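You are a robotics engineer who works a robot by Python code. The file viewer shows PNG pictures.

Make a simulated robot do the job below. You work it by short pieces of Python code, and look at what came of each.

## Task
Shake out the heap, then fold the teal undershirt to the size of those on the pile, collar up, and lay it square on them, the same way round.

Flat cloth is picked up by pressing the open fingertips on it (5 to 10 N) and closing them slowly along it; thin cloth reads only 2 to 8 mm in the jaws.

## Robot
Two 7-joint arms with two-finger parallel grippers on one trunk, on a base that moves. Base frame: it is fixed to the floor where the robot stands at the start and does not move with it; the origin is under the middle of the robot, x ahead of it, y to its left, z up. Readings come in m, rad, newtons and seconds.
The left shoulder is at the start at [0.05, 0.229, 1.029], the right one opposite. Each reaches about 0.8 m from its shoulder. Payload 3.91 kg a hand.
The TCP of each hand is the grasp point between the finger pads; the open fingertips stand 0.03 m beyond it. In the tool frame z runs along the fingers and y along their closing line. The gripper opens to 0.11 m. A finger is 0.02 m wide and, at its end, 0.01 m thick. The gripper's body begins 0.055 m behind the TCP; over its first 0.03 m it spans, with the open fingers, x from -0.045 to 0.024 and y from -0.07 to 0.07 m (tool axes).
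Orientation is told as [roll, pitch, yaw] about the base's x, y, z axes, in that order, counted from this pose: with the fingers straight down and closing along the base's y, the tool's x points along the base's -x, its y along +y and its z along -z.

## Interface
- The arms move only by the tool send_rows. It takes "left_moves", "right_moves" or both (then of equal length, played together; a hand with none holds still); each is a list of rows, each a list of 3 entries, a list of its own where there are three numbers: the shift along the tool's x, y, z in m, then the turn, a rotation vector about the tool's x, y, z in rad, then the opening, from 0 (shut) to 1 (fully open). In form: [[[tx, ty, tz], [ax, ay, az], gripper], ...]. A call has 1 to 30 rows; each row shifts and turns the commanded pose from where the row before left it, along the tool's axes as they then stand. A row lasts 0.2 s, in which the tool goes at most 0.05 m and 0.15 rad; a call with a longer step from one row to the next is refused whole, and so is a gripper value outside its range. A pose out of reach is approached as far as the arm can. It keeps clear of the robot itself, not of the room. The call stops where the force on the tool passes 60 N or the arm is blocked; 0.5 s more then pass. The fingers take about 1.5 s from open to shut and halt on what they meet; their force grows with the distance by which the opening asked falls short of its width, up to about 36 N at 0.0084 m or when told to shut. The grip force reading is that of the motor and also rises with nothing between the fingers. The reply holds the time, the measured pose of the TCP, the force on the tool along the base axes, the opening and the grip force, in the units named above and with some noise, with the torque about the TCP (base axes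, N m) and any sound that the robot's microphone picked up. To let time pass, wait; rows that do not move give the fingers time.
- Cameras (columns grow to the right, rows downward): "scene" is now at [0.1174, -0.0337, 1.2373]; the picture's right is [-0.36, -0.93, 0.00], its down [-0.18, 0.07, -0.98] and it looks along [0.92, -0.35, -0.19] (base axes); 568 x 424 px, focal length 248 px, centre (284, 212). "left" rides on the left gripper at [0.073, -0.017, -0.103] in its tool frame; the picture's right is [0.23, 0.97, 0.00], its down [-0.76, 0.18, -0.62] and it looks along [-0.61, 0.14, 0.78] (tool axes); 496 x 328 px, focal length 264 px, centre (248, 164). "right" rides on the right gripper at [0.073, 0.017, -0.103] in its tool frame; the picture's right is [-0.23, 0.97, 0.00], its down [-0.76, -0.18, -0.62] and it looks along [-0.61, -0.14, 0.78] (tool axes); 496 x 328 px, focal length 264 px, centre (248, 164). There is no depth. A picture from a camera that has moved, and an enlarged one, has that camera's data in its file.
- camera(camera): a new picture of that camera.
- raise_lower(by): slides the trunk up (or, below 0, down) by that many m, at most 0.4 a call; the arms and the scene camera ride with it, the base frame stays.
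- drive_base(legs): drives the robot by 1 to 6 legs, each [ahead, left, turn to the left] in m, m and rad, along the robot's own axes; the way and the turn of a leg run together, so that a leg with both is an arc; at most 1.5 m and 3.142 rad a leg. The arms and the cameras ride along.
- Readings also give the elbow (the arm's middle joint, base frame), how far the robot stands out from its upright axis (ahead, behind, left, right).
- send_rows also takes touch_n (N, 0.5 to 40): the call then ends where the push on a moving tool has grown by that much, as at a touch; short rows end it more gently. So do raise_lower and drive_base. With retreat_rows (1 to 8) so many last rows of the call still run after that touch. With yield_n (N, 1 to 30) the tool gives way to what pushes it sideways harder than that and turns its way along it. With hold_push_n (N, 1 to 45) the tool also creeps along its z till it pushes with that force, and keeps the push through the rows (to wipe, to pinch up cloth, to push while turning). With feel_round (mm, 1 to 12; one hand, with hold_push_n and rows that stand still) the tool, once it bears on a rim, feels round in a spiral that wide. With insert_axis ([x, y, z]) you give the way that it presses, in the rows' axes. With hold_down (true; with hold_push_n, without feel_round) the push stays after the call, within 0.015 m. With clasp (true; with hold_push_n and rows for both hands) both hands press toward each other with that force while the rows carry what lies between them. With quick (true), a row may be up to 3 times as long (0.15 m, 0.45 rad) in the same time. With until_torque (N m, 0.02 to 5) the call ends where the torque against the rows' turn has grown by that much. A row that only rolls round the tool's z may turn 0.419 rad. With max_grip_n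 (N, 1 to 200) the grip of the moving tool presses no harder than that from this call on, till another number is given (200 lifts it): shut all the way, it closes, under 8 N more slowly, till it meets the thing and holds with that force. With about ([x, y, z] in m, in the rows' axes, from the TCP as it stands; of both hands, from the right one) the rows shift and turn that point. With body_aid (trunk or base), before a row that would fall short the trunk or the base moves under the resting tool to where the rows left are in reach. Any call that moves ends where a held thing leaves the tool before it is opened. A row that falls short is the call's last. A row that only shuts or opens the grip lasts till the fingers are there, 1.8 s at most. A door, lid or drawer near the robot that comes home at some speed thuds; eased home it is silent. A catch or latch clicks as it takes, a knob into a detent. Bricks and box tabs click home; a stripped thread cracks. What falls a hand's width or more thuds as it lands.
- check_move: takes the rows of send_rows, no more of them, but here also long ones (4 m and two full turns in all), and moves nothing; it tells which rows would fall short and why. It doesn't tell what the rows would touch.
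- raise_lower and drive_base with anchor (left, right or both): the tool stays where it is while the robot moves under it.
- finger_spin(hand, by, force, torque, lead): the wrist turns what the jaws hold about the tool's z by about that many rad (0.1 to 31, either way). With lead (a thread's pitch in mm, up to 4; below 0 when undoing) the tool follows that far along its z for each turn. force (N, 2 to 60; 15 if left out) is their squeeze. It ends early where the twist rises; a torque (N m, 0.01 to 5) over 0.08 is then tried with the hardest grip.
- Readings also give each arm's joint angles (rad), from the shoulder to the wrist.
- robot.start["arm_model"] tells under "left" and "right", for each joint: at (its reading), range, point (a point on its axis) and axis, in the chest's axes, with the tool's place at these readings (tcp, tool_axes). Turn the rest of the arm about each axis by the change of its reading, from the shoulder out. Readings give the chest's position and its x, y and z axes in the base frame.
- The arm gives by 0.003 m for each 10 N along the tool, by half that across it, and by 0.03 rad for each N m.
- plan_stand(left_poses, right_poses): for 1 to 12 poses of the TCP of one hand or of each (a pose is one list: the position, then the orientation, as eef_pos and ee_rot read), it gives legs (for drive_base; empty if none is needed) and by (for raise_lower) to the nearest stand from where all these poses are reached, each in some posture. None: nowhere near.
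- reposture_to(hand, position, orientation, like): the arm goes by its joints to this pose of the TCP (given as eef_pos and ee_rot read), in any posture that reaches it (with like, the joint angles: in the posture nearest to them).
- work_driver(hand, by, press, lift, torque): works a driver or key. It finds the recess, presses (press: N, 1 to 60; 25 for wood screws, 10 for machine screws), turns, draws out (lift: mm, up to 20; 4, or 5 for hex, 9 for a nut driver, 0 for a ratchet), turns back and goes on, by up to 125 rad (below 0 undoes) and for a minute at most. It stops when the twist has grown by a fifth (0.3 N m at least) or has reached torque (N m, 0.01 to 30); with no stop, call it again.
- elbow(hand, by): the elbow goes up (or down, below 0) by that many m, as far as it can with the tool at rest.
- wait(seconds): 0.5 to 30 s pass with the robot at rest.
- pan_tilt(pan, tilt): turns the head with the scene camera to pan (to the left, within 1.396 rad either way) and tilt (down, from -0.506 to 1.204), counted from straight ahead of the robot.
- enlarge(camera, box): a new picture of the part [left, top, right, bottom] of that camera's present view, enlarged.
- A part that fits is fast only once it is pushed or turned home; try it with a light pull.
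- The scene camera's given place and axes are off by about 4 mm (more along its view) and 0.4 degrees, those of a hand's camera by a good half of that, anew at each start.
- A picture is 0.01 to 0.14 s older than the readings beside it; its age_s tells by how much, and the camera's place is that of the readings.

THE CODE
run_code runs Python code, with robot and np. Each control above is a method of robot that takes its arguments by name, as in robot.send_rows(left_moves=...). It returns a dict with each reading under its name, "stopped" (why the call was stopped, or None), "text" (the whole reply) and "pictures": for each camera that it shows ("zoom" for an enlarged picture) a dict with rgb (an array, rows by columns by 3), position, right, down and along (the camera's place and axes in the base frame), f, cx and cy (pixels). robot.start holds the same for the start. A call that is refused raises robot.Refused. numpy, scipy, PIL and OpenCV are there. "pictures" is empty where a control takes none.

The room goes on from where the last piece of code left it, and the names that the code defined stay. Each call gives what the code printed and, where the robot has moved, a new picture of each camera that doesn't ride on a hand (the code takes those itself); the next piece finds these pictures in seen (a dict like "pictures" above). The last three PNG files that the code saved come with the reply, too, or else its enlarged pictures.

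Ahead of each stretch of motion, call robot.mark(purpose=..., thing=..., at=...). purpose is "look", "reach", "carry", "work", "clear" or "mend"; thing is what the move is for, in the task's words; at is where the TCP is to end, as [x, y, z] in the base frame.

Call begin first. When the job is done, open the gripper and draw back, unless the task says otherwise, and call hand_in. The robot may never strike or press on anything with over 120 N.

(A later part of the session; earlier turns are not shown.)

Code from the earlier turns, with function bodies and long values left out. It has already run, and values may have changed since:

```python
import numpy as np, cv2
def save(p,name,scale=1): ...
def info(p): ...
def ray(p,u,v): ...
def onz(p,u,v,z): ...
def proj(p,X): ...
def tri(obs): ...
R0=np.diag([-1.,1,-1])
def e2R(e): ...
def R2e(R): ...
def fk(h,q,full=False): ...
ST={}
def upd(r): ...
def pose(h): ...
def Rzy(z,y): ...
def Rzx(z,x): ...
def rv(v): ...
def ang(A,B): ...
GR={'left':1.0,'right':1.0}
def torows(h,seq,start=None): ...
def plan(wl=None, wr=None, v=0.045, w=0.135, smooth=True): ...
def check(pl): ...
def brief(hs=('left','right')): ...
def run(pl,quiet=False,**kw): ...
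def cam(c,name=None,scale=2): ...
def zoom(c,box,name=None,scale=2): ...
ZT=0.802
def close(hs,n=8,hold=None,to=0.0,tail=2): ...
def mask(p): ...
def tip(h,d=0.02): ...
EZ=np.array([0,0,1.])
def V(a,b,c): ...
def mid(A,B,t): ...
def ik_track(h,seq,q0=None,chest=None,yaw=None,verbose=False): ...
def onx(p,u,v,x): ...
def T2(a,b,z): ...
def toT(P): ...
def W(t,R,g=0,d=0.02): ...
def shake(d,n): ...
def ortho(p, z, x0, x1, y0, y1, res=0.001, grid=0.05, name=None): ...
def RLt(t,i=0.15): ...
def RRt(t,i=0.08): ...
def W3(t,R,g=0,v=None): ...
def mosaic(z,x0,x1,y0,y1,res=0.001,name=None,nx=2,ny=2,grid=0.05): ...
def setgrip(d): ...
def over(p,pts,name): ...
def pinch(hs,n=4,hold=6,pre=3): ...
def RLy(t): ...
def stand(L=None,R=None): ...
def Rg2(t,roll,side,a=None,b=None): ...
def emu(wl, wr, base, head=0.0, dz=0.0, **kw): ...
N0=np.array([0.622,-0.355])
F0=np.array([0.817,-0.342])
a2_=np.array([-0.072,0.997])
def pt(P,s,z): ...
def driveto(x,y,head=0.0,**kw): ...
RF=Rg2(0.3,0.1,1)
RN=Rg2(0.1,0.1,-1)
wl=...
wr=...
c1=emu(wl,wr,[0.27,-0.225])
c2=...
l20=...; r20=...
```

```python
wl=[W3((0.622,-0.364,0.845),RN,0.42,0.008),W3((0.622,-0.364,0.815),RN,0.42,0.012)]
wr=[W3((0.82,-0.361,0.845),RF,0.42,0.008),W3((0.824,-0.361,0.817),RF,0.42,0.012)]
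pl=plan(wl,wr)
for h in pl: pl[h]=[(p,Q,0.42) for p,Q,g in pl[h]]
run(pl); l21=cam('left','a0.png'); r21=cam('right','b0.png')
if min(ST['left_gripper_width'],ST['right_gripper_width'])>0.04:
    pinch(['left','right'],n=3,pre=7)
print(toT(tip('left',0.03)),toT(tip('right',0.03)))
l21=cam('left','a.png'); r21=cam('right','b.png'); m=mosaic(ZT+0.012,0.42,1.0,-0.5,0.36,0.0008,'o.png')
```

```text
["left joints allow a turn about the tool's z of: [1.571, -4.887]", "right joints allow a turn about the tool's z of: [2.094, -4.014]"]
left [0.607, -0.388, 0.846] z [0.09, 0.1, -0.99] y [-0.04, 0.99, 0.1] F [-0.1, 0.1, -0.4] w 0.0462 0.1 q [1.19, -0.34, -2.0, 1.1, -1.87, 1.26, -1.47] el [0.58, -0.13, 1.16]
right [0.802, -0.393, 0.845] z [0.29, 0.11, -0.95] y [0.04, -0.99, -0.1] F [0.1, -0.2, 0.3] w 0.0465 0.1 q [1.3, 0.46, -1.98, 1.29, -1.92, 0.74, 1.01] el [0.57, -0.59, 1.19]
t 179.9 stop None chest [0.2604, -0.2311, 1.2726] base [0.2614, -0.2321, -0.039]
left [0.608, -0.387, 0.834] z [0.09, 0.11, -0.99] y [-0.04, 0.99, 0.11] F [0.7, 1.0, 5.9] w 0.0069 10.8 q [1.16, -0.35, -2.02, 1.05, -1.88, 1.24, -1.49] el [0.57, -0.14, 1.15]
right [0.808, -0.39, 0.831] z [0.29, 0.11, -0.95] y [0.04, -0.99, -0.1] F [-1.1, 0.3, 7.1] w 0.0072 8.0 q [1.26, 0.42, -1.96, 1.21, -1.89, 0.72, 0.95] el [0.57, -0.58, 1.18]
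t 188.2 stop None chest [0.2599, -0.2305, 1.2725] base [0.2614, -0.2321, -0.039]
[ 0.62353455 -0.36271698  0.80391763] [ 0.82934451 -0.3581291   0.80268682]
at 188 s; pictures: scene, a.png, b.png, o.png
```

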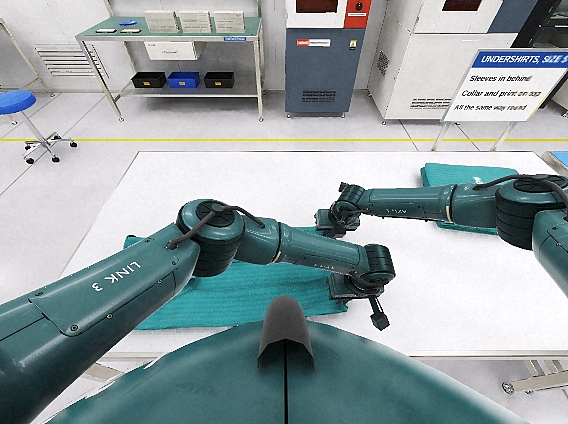

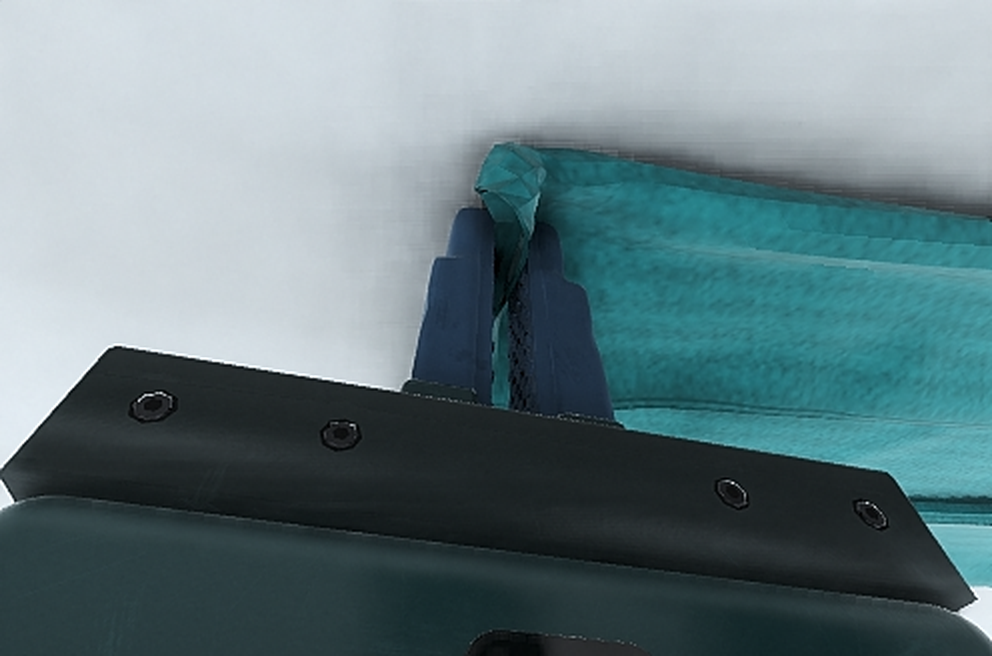

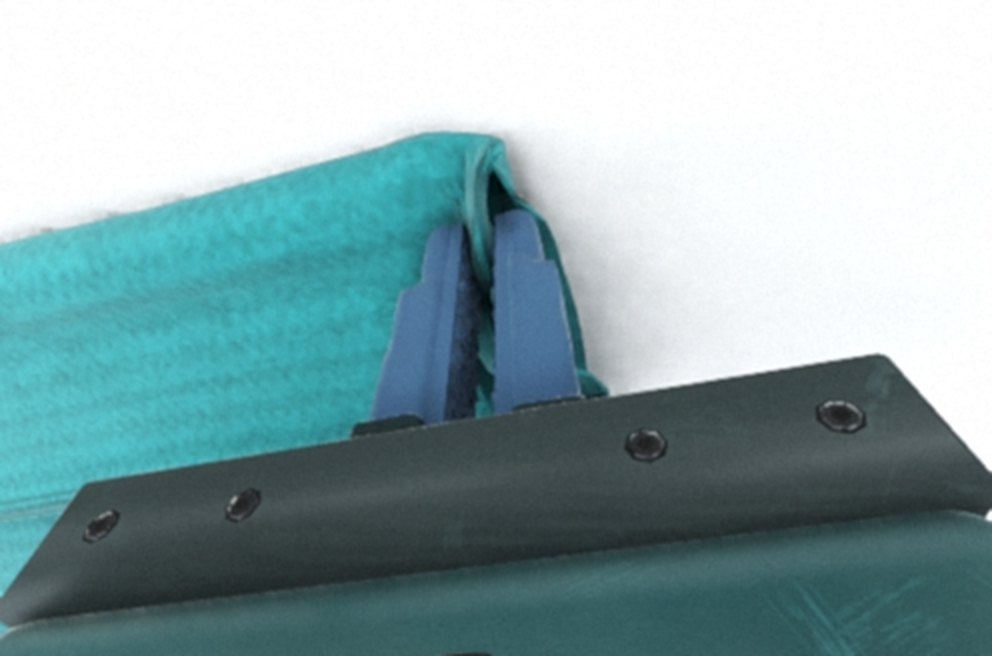

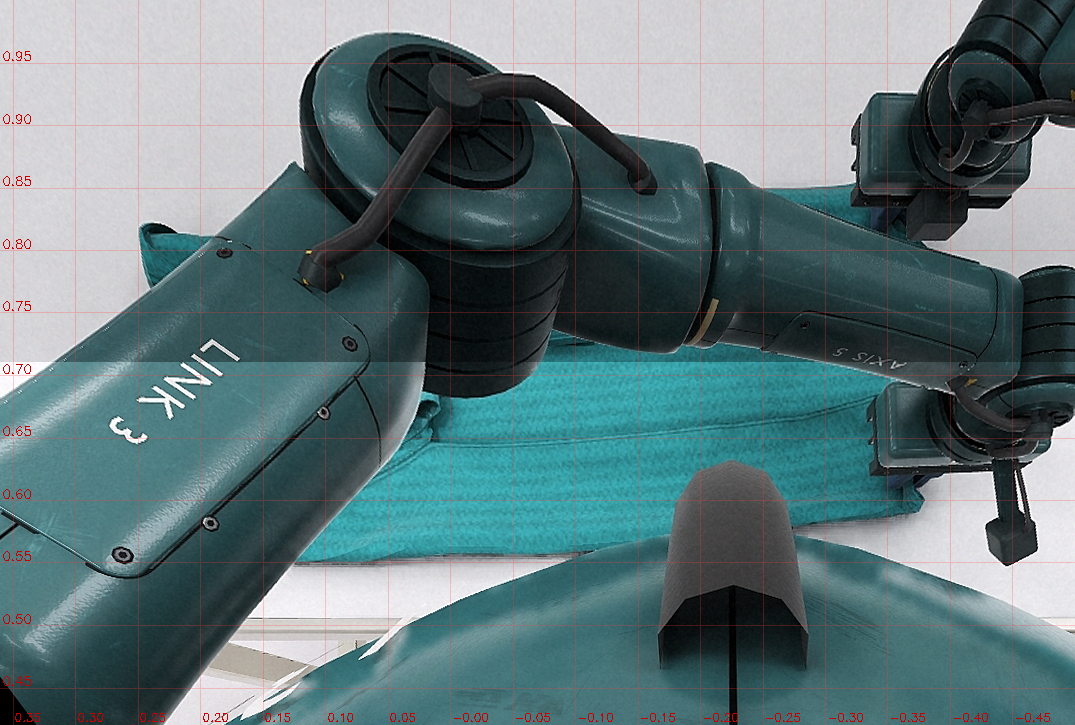

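```python
N0=toT(tip('left',0.03))[:2];F0=toT(tip('right',0.03))[:2]
wl=[W3(pt(N0,0.004,0.83),RN,0,0.012),W3(pt(N0,0.045,0.915),Rg2(0.1,0.05,-1)),W3(pt(N0,0.115,0.985),Rg2(0.1,0,-1))]
wr=[W3(pt(F0,0.004,0.83),RF,0,0.012),W3(pt(F0,0.045,0.915),Rg2(0.3,0.05,1)),W3(pt(F0,0.115,0.985),Rg2(0.3,0,1))]
pl=plan(wl,wr,v=0.025);c=check(pl)
if 'every row' in c['text']:
    robot.mark(purpose='work',thing='teal undershirt: fold the hem up to the collar',at=T2(0.78,0.21,0.87).tolist())
    run(pl); l22=cam('left','a.png'); r22=cam('right','b.png')
```

```text
12 rows: every row is in reach
["left joints allow a turn about the tool's z of: [1.745, -4.538]", "right joints allow a turn about the tool's z of: [1.92, -4.189]"]
OFF right [-0.    -0.001 -0.004] 0.005
left [0.604, -0.268, 1.011] z [0.1, -0.0, -0.99] y [-0.04, 1.0, -0.01] F [0.3, 0.1, -0.4] w 0.0048 36.6 q [1.56, 0.19, -1.8, 1.93, -1.76, 1.38, -1.29] el [0.63, 0.02, 1.26]
right [0.803, -0.272, 1.009] z [0.29, 0.01, -0.96] y [0.04, -1.0, 0.0] F [-0.5, 0.1, -0.1] w 0.0042 35.5 q [1.59, 0.23, -1.86, 1.41, -1.79, 1.17, 1.19] el [0.61, -0.53, 1.27]
t 191.2 stop None chest [0.2607, -0.2312, 1.2715] base [0.2614, -0.2321, -0.039]
at 192 s; pictures: scene, a.png, b.png
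```

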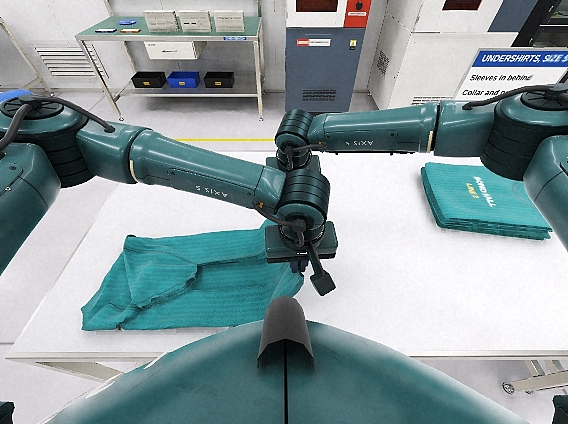

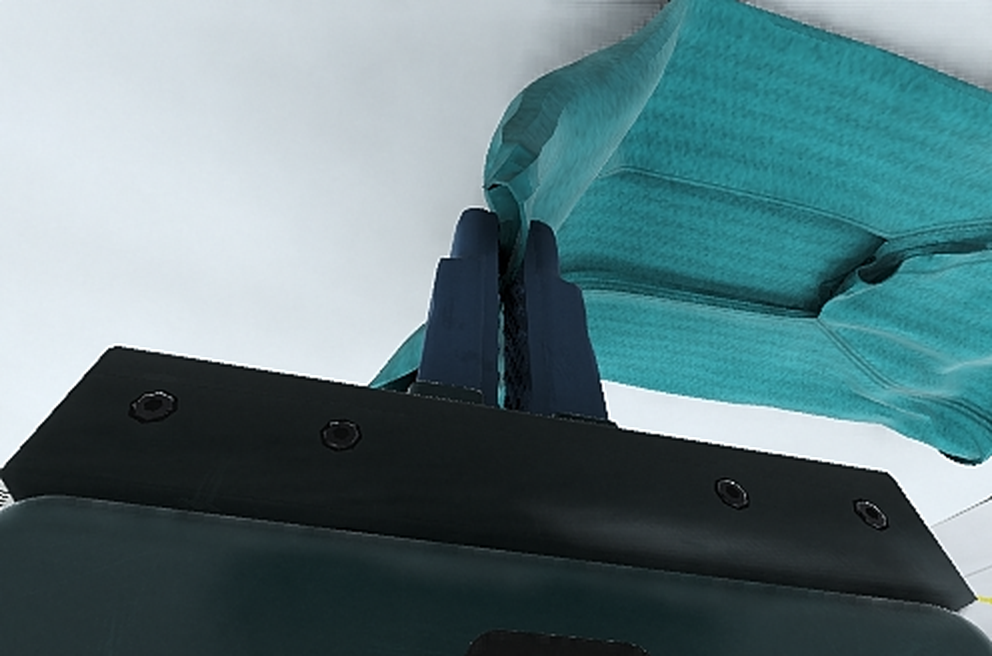

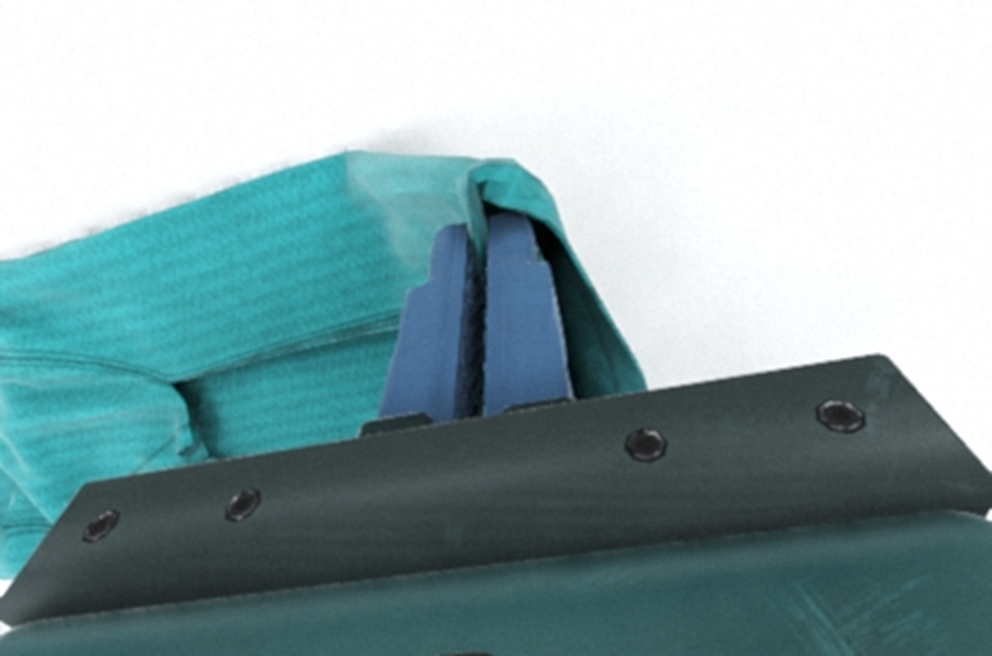

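```python
driveto(0.245,0.106,head=-0.005); brief()
print(toT(tip('left',0.03)),toT(tip('right',0.03)))
l23=cam('left','a.png'); r23=cam('right','b.png'); s14=cam('scene','s.png')
```

```text
leg [-0.026  0.329  0.   ] -> [0.241 0.11 ] 0.0 None t 195.1
left [0.59, 0.065, 1.011] z [0.1, -0.0, -0.99] y [-0.04, 1.0, -0.01] F [0.3, 0.0, -0.4] w 0.0048 36.6 q [1.56, 0.19, -1.8, 1.93, -1.76, 1.38, -1.29] el [0.61, 0.36, 1.26]
right [0.79, 0.061, 1.009] z [0.29, 0.01, -0.96] y [0.04, -1.0, 0.0] F [0.0, -0.1, -0.2] w 0.0042 36.4 q [1.59, 0.23, -1.86, 1.41, -1.79, 1.17, 1.19] el [0.59, -0.19, 1.27]
t 195.1 stop None chest [0.2465, 0.0993, 1.2718] base [0.2442, 0.102, -0.034]
[0.59039626 0.08468186 0.98155409] [0.79574158 0.08807604 0.98061357]
at 196 s; pictures: scene, a.png, b.png, s.png
```

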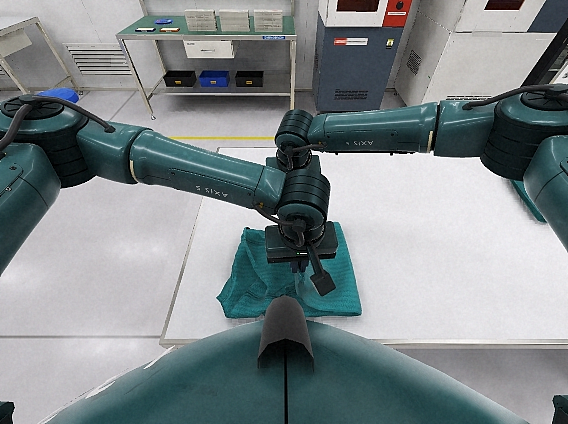

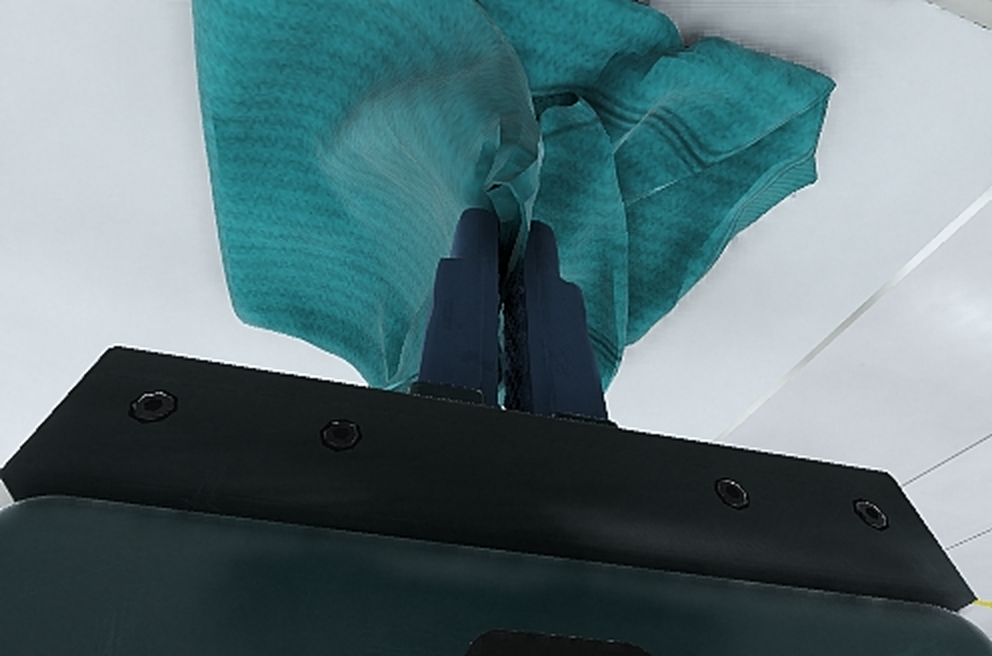

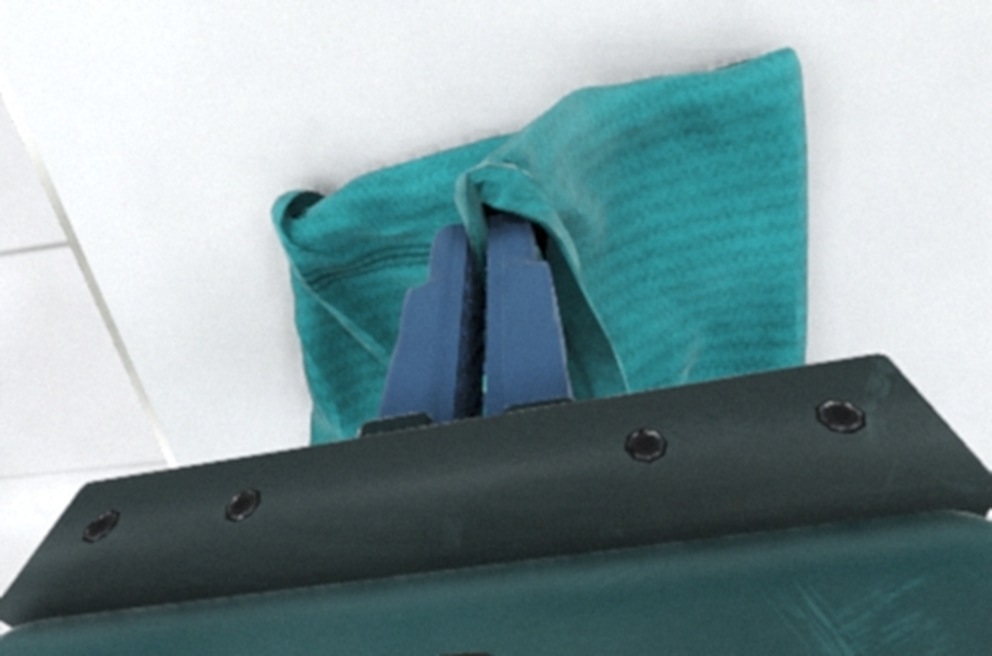

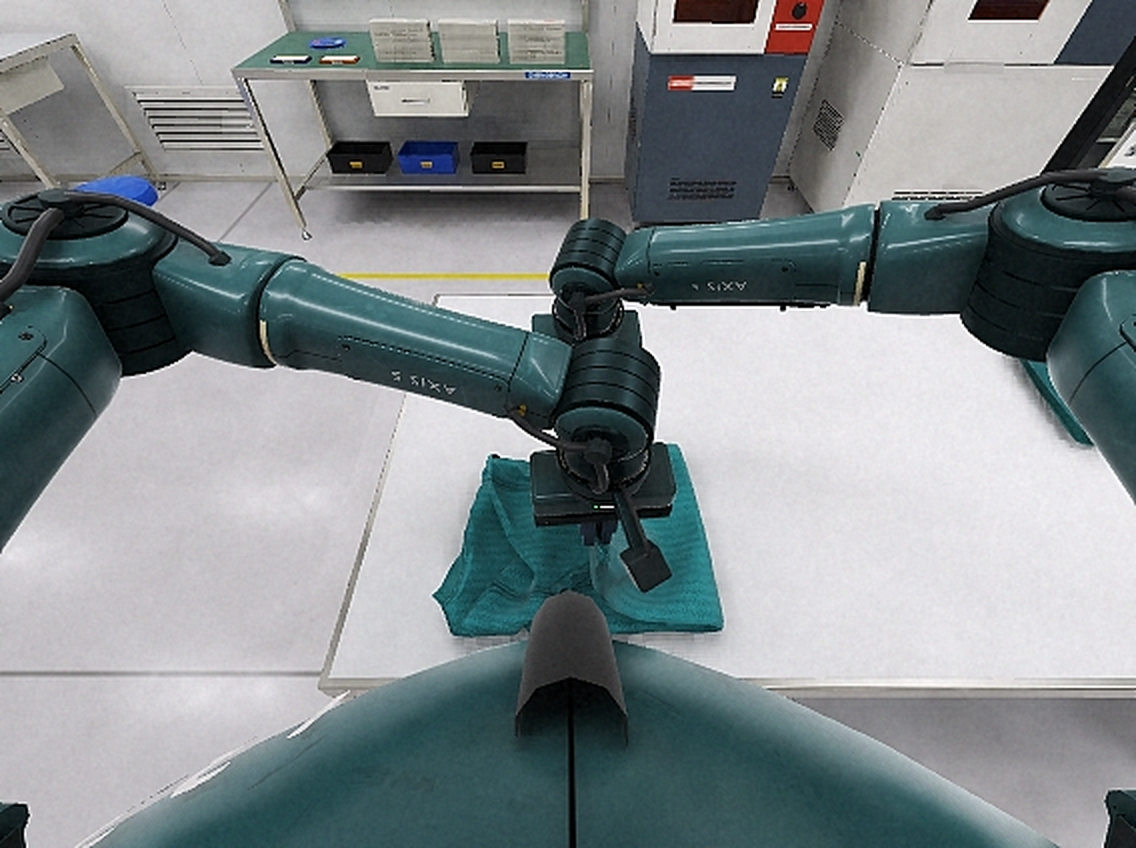

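```python
print('fold',[toT(onz(s14,u/2,v/2,0.815)).round(3).tolist() for u,v in [(723,625),(700,520),(678,447)]],toT(onz(r23,797/2,50/2,0.815)).round(3))
print('collar',[toT(onz(s14,u/2,v/2,0.815)).round(3).tolist() for u,v in [(433,596),(452,634),(487,460)]],toT(onz(r23,272/2,205/2,0.83)).round(3))
N1=toT(tip('left',0.03));F1=toT(tip('right',0.03))
wl=[W3((0.586,0.145,0.925),Rg2(0.1,-0.15,-1)),W3((0.583,0.185,0.872),Rg2(0.1,-0.3,-1)),W3((0.582,0.202,0.845),Rg2(0.1,-0.4,-1),0,0.012)]
wr=[W3((0.791,0.152,0.925),Rg2(0.33,-0.08,1)),W3((0.788,0.193,0.872),Rg2(0.37,-0.15,1)),W3((0.787,0.21,0.848),Rg2(0.4,-0.2,1),0,0.012)]
pl=plan(wl,wr,v=0.025);c=check(pl)
if 'every row' in c['text']:
    run(pl); l24=cam('left','a.png'); r24=cam('right','b.png'); m=mosaic(ZT+0.02,0.45,0.95,-0.2,0.4,0.0006,'o.png')
```

```text
fold [[0.564, -0.077, 0.815], [0.707, -0.074, 0.815], [0.837, -0.063, 0.815]] [ 0.839 -0.064  0.815]
collar [[0.599, 0.277, 0.815], [0.553, 0.246, 0.815], [0.811, 0.233, 0.815]] [0.801 0.228 0.83 ]
10 rows: every row is in reach
["left joints allow a turn about the tool's z of: [2.094, -5.76]", "right joints allow a turn about the tool's z of: [1.92, -4.189]"]
left [0.585, 0.193, 0.872] z [0.12, -0.38, -0.92] y [-0.03, 0.92, -0.39] F [0.0, -0.1, -0.5] w 0.0042 36.7 q [1.23, 0.79, -2.01, 2.06, -2.28, 0.72, -1.51] el [0.52, 0.53, 1.19]
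right [0.782, 0.189, 0.876] z [0.4, -0.17, -0.9] y [0.04, -0.98, 0.2] F [0.2, 0.2, -0.2] w 0.0042 36.0 q [1.25, -0.39, -2.04, 0.65, -1.98, 1.13, 1.2] el [0.56, -0.01, 1.18]
t 198.7 stop None chest [0.2464, 0.0999, 1.2717] base [0.2442, 0.1023, -0.034]
at 199 s; pictures: scene, a.png, b.png, o.png
```

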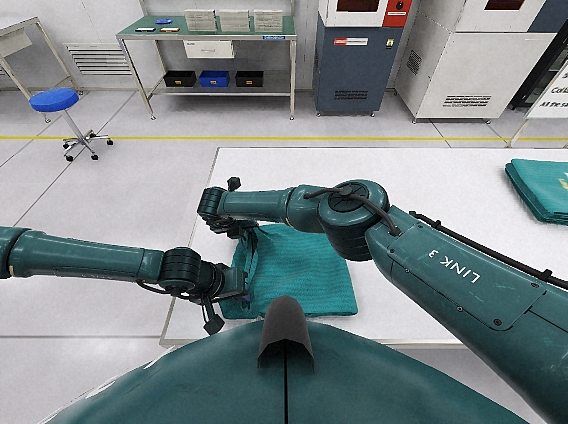

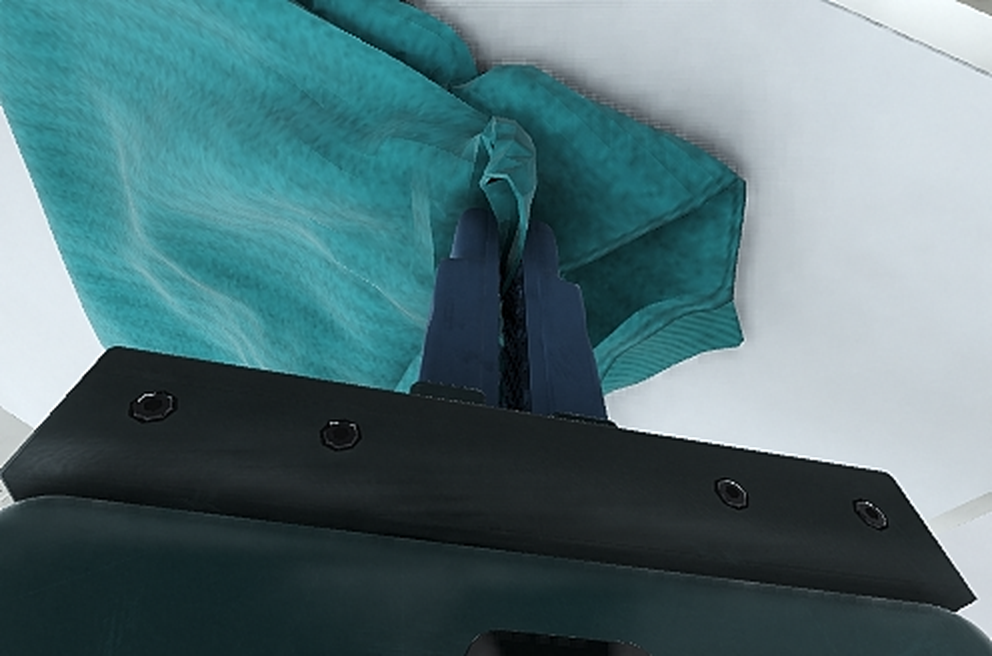

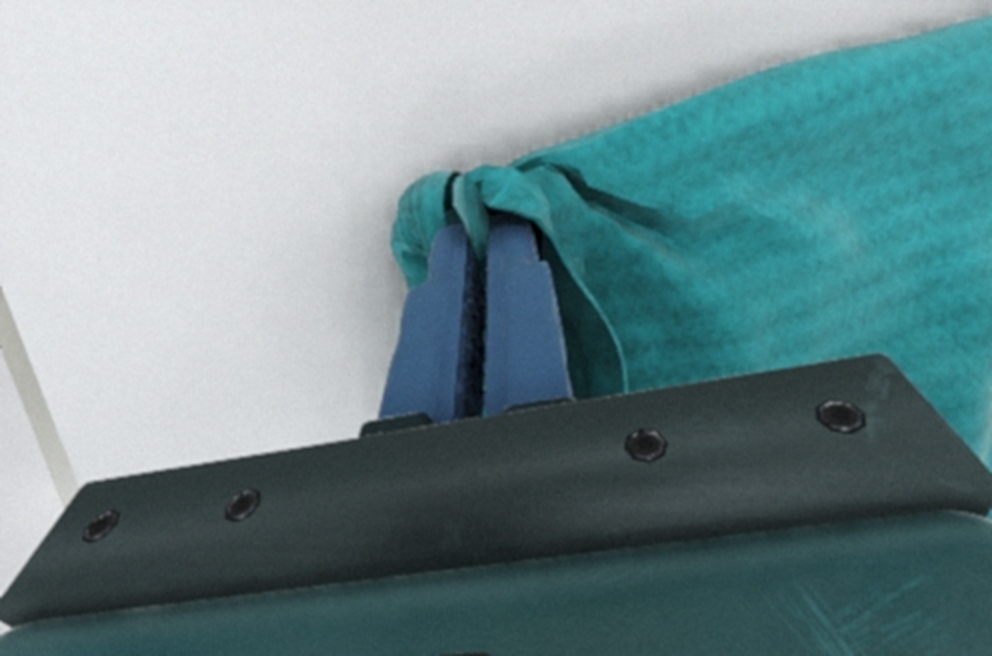

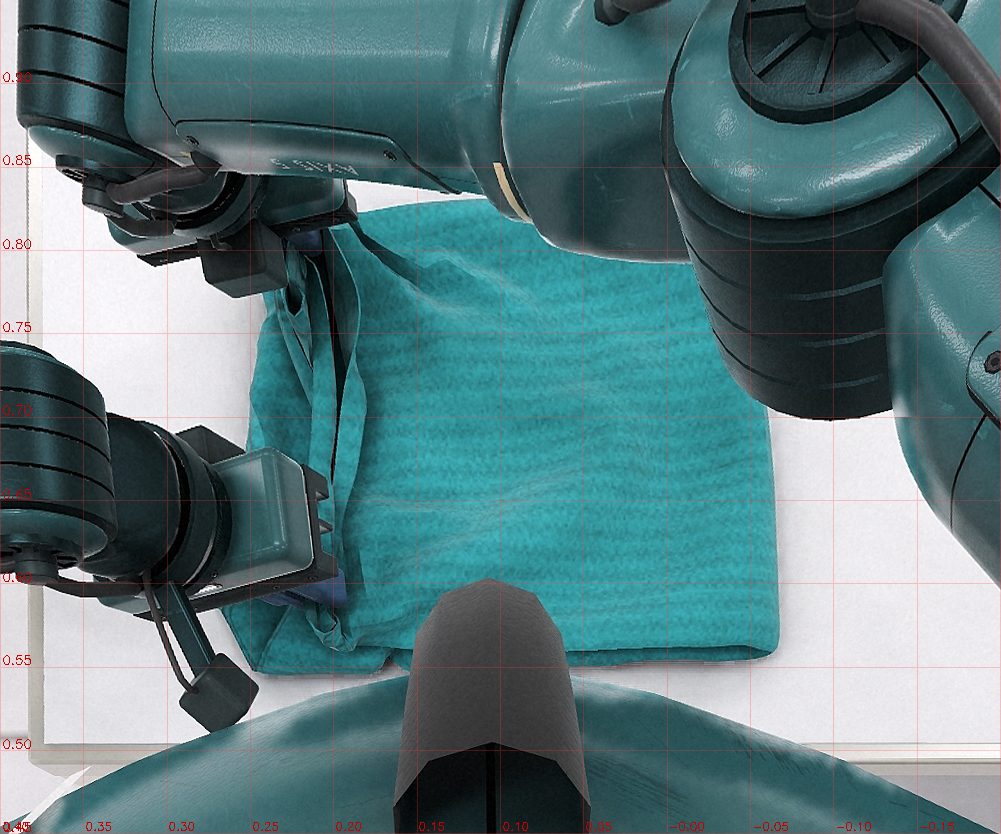

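```python
QL=pose('left')[1];QR=pose('right')[1]
run(plan([W3((0.58,0.212,0.84),QL)],[W3((0.786,0.218,0.846),QR)],v=0.01),quiet=True)
robot.mark(purpose='clear',thing='teal undershirt',at=T2(0.60,0.26,0.93).tolist())
setgrip({'left':0.22,'right':0.22})
wl=[W3((0.58,0.24,0.835),Rg2(0.1,-0.3,-1),0.22),W3((0.58,0.275,0.835),Rg2(0.1,-0.2,-1),0.22),W3((0.585,0.29,0.90),Rg2(0.1,-0.1,-1),0.4)]
wr=[W3((0.786,0.24,0.845),Rg2(0.4,-0.05,1),0.22),W3((0.786,0.27,0.845),Rg2(0.42,0.1,1),0.22),W3((0.77,0.265,0.90),Rg2(0.4,0.15,1),0.4)]
pl=plan(wl,wr,v=0.014);c=check(pl)
if 'every row' in c['text']:
    run(pl); l25=cam('left','a.png'); r25=cam('right','b.png'); m=mosaic(ZT+0.02,0.45,0.95,-0.2,0.4,0.0006,'o.png')
```

```text
["left joints allow a turn about the tool's z of: [2.094, -5.76]", "right joints allow a turn about the tool's z of: [1.92, -4.189]"]
10 rows: every row is in reach
["left joints allow a turn about the tool's z of: [1.571, -4.887]", "right joints allow a turn about the tool's z of: [1.92, -4.363]"]
left [0.592, 0.274, 0.93] z [0.1, -0.1, -0.99] y [-0.03, 0.99, -0.1] F [0.3, 0.4, -0.2] w 0.0438 0.1 q [1.49, 0.92, -2.07, 2.21, -2.07, 1.05, -1.65] el [0.51, 0.56, 1.25]
right [0.767, 0.234, 0.927] z [0.39, 0.15, -0.91] y [0.04, -0.99, -0.15] F [0.1, 0.2, 0.2] w 0.0441 0.1 q [1.32, -0.2, -1.83, 1.02, -2.06, 1.01, 1.39] el [0.58, -0.06, 1.19]
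t 203.6 stop None chest [0.2464, 0.1001, 1.2713] base [0.2442, 0.1023, -0.034]
at 204 s; pictures: scene, a.png, b.png, o.png
```

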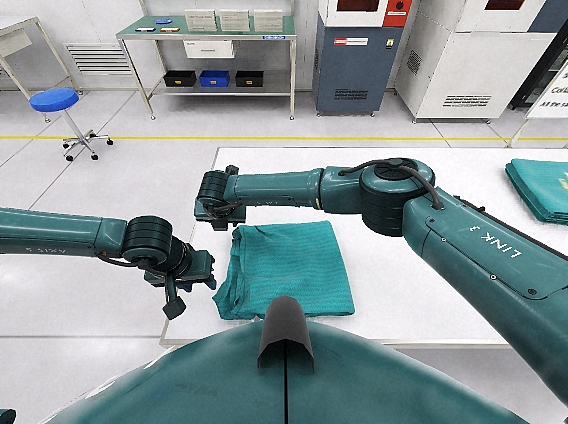

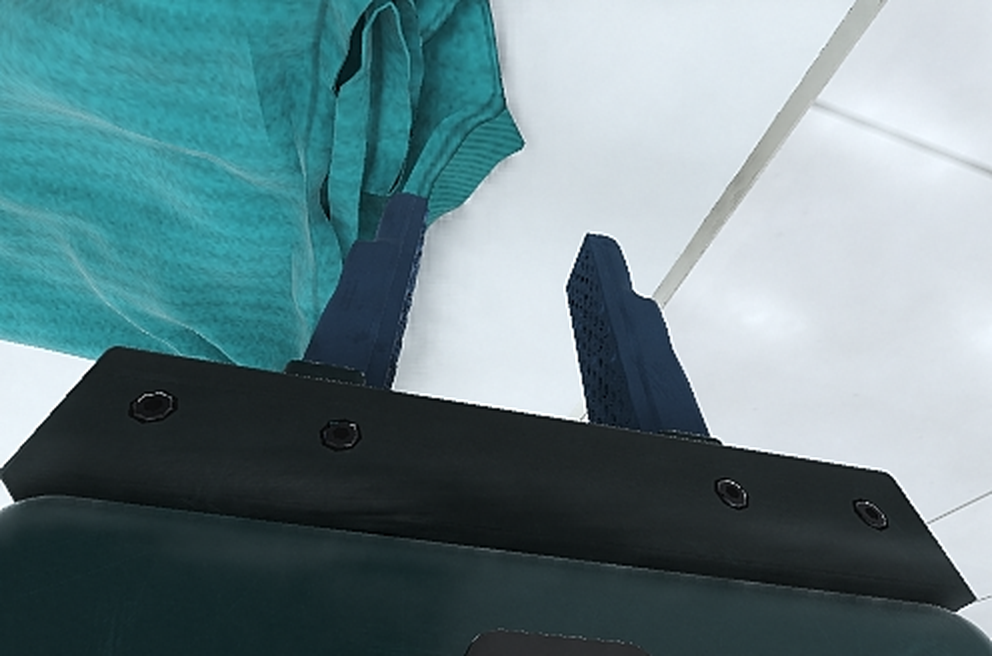

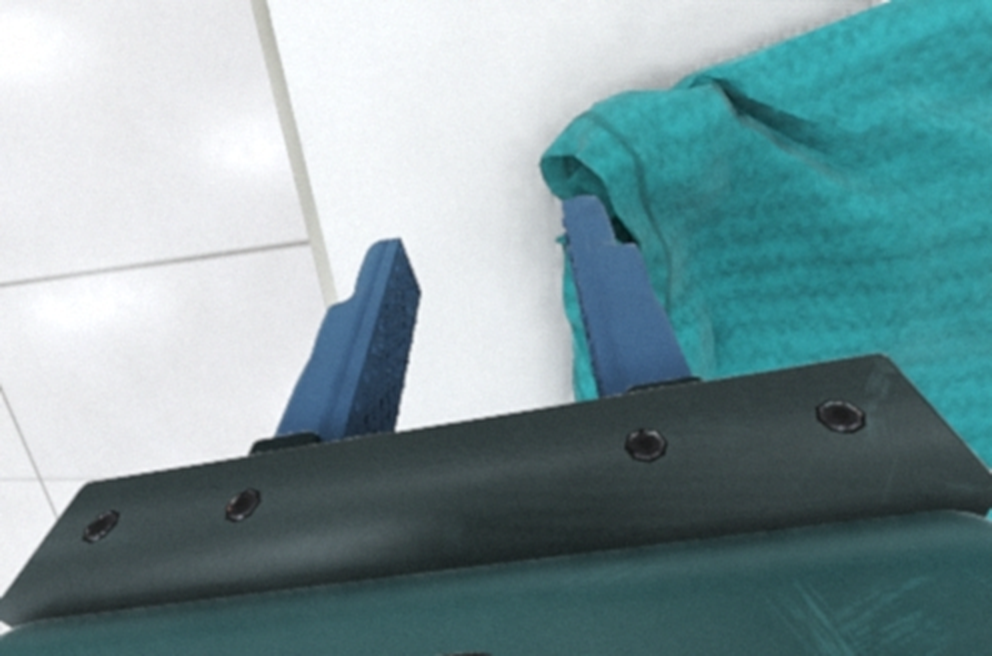

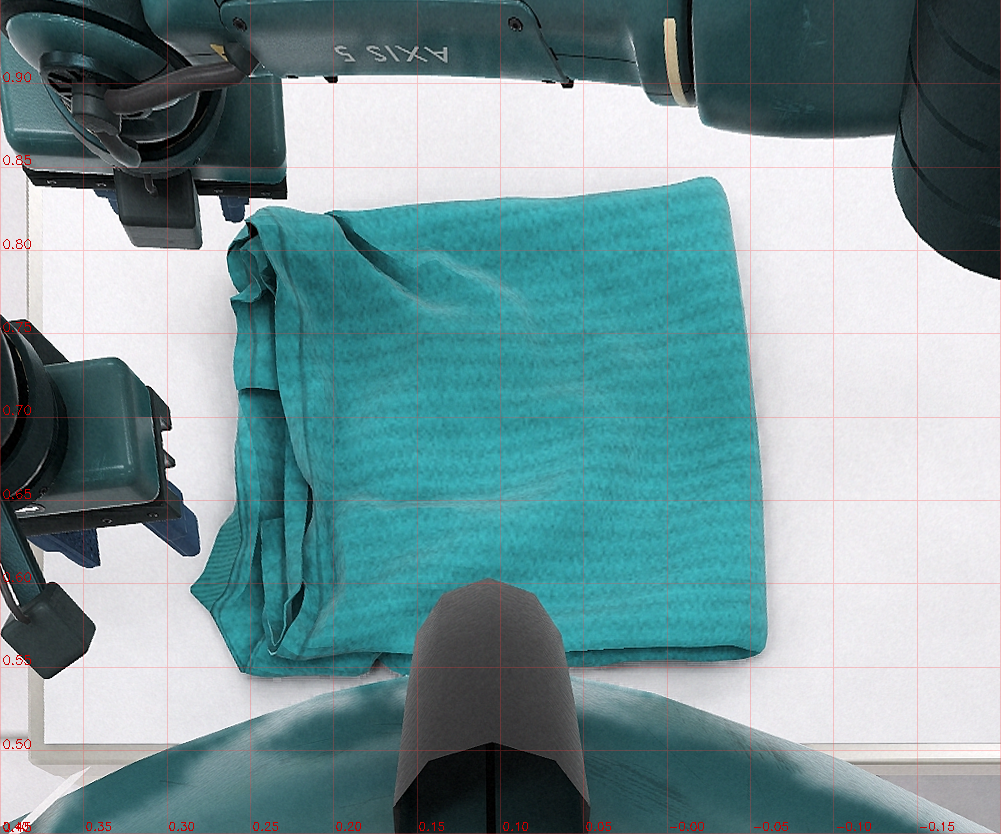

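```python
k7=zoom('scene',[205,215,365,325],'a.png')
for z in (1.2,1.3):
    print(z,stand([((0.9,-0.6,z),R0)],[((0.9,-1.06,z),R0)]))
def Rc(u,d,al,side):
    u=np.array(u,float);d=np.array(d,float)
    return Rzx(d*np.cos(al)+u*np.sin(al),side*(u*np.cos(al)-d*np.sin(al)))
pa=-0.122
uP=V(np.cos(pa),np.sin(pa),0);dP=V(-np.sin(pa),np.cos(pa),0)
def Rp(rho,al,side=1): return Rc(uP,-EZ*np.cos(rho)+dP*np.sin(rho),al,side)
def ikbest(h,P,R,base,head,zc,seeds):
    best=None
    for q0 in seeds:
        o=ik_track(h,[(P,R,0)]*3,q0=q0,chest=T2(base[0],base[1],zc),yaw=head-0.034)[-1]
        if best is None or o[1]+0.1*o[2]<best[1]+0.1*best[2]-1e-4: best=o
    return best
qL=[[1.4,0.5,-2,1.2,-1.8,0.9,0.9]];qR=[[1.4,0.6,-2,1.4,-1.8,0.9,1.0]]
for base,head,zc in [((0.345,-0.955),-0.3,1.2),((0.345,-0.955),-0.15,1.2),((0.34,-0.85),-0.3,1.2),((0.345,-0.955),-0.45,1.2)]:
    print(base,head,zc)
    for name,f,n,rho in [('start',(1.085,-0.75,1.19),(0.875,-0.725,1.19),0.2),('mid',(1.07,-0.88,1.04),(0.86,-0.855,1.04),0.2),('end',(1.05,-1.0,0.885),(0.845,-0.975,0.885),0.5)]:
        A=W3(f,Rp(rho,0.55));B=W3(n,Rp(rho,0.5))
        l=ikbest('left',A[0],A[1],base,head,zc,qL);r=ikbest('right',B[0],B[1],base,head,zc,qR)
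        print('  ',name,l[0].round(2),round(l[1],3),round(l[2],2),'|',r[0].round(2),round(r[1],3),round(r[2],2))
```

```text
1.2 ([0.316, -0.714], 0.0, 0.0, [[0.075, -0.825, 0.0]])
1.3 None
(0.345, -0.955) -0.3 1.2
   start [ 2.06  0.79 -1.85  1.14 -1.72  1.38  0.45] 0.0 0.0 | [ 2.06 -0.35 -1.57  1.15 -1.57  1.01  1.45] 0.074 0.3
   mid [ 1.84  0.59 -1.95  1.27 -1.85  1.2   0.89] 0.0 0.0 | [ 1.78 -0.34 -1.69  1.2  -1.8   1.19  1.51] 0.0 0.0
   end [ 1.49 -0.01 -2.13  0.71 -1.97  1.21  1.  ] 0.0 0.0 | [ 1.28  0.2  -1.69  1.62 -2.34  0.85  1.62] 0.0 0.0
(0.345, -0.955) -0.15 1.2
   start [ 1.99  0.51 -1.82  0.9  -1.65  1.33  0.36] 0.0 0.0 | [ 2.03 -0.35 -1.57  1.03 -1.59  1.18  1.46] 0.045 0.2
   mid [ 1.78  0.32 -1.92  1.04 -1.79  1.16  0.78] 0.0 0.0 | [ 1.79 -0.16 -1.72  1.37 -1.83  1.23  1.63] 0.0 0.0
   end [ 1.32 -0.35 -1.82  0.17 -2.21  1.13  0.68] 0.005 0.02 | [ 1.25  0.39 -1.66  1.76 -2.42  0.91  1.73] 0.0 0.0
(0.34, -0.85) -0.3 1.2
   start [ 2.02  0.53 -1.86  1.   -1.69  1.39  0.57] 0.0 0.0 | [ 2.06 -0.35 -1.57  1.02 -1.51  1.23  1.3 ] 0.02 0.09
   mid [ 1.78  0.27 -1.93  0.96 -1.79  1.22  0.9 ] 0.0 0.0 | [ 1.78 -0.02 -1.71  1.48 -1.82  1.16  1.48] 0.0 0.0
   end [ 1.32 -0.35 -1.8   0.14 -2.22  1.13  0.77] 0.024 0.1 | [ 1.33  0.47 -1.72  1.69 -2.18  0.71  1.41] 0.0 0.0
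(0.345, -0.955) -0.45 1.2
   start [ 2.12  1.05 -1.82  1.31 -1.82  1.48  0.48] 0.0 0.0 | [ 2.09 -0.35 -1.57  1.27 -1.53  0.86  1.43] 0.107 0.39
   mid [ 1.88  0.85 -1.96  1.46 -1.92  1.26  0.95] 0.0 0.0 | [ 1.65 -0.35 -1.57  1.28 -1.95  1.15  1.43] 0.026 0.11
   end [ 1.56  0.27 -2.15  1.02 -2.01  1.27  1.17] 0.0 0.0 | [ 1.3   0.02 -1.73  1.47 -2.23  0.79  1.5 ] 0.0 0.0
at 204 s; pictures: scene, a.png
```

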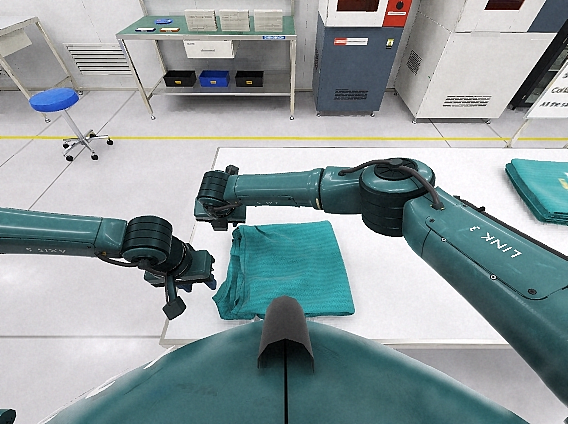

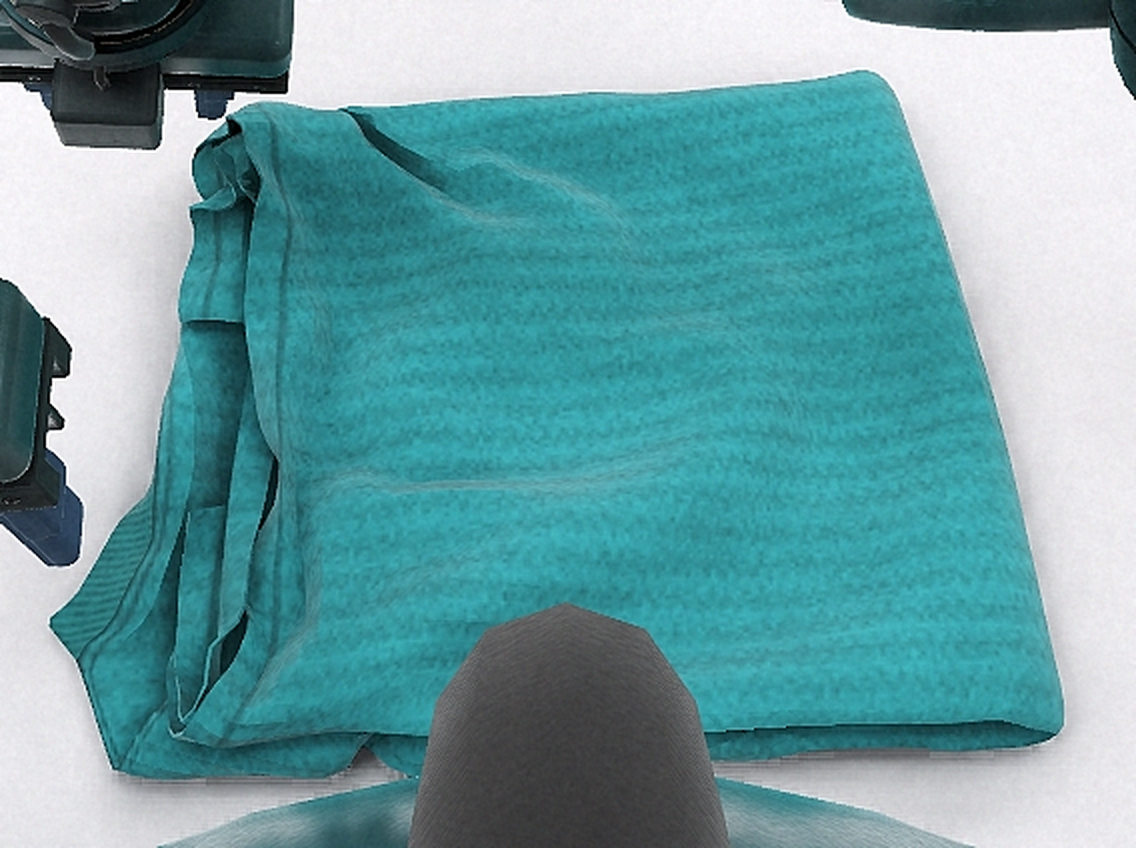

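```python
Rw=RLt(1.57,0)
wl=[W3((0.60,0.27,0.92),mid(pose('left')[1],Rw,0.25),0.7),W3((0.685,0.145,0.88),Rw,1.0),W3((0.685,0.14,0.835),Rw,1.0,0.015)]
wr=[W3((0.78,0.05,0.97),Rg2(0.4,0.1,1),0.5),W3((0.68,-0.15,0.99),RRt(1.3,0.1),0.6),W3((0.63,-0.17,0.99),RRt(1.15,0.1),0.7)]
pl=plan(wl,wr);c=check(pl)
def slide(h,vec,step=0.015,push=5,pre=0):
    P,R=pose(h);n=int(np.ceil(np.linalg.norm(vec)/step));d=(R.T@vec/n).tolist()
    r=upd(robot.send_rows(**{h+'_moves':[[[0,0,0],[0,0,0],GR[h]]]*pre+[[d,[0,0,0],GR[h]]]*n},hold_push_n=push));brief([h]);print(toT(tip(h,0.03)));return r
if 'every row' in c['text']:
    robot.mark(purpose='reach',thing='folded teal undershirt',at=T2(0.685,0.14,0.84).tolist())
    run(pl); l26=cam('left','a0.png')
    robot.mark(purpose='carry',thing='folded teal undershirt: slide its open end over the table edge',at=T2(0.685,0.35,0.84).tolist())
    slide('left',V(0,0.07,0),pre=9)
    l26=cam('left','a.png'); m=mosaic(ZT+0.02,0.45,0.95,-0.1,0.5,0.0006,'o.png')
```

```text
22 rows: every row is in reach
["left joints allow a turn about the tool's z of: [2.618, -3.84]", "right joints allow a turn about the tool's z of: [3.491, -2.618]"]
left [0.689, 0.116, 0.866] z [0.0, 0.0, -1.0] y [-1.0, 0.03, 0.0] F [0.1, 0.3, -0.2] w 0.1101 0.1 q [1.24, 0.26, -1.82, 1.41, -1.86, 1.21, -0.32] el [0.59, 0.38, 1.17]
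right [0.612, -0.195, 1.017] z [0.41, 0.09, -0.91] y [0.91, -0.03, 0.41] F [0.2, 0.2, 0.0] w 0.0774 0.0 q [1.73, 1.39, -2.09, 2.35, -2.14, 1.0, -0.47] el [0.35, -0.44, 1.27]
t 208.6 stop None chest [0.2465, 0.1001, 1.2725] base [0.2442, 0.1023, -0.034]
left [0.692, 0.186, 0.844] z [-0.0, -0.01, -1.0] y [-1.0, 0.03, 0.0] F [0.0, -1.1, 3.0] w 0.1101 0.0 q [1.21, 0.44, -1.84, 1.48, -1.88, 1.13, -0.41] el [0.58, 0.43, 1.17]
t 211.9 stop None chest [0.2461, 0.1, 1.2725] base [0.2442, 0.1023, -0.034]
[0.6849039  0.20959553 0.81400079]
at 213 s; pictures: scene, a0.png, a.png, o.png
```

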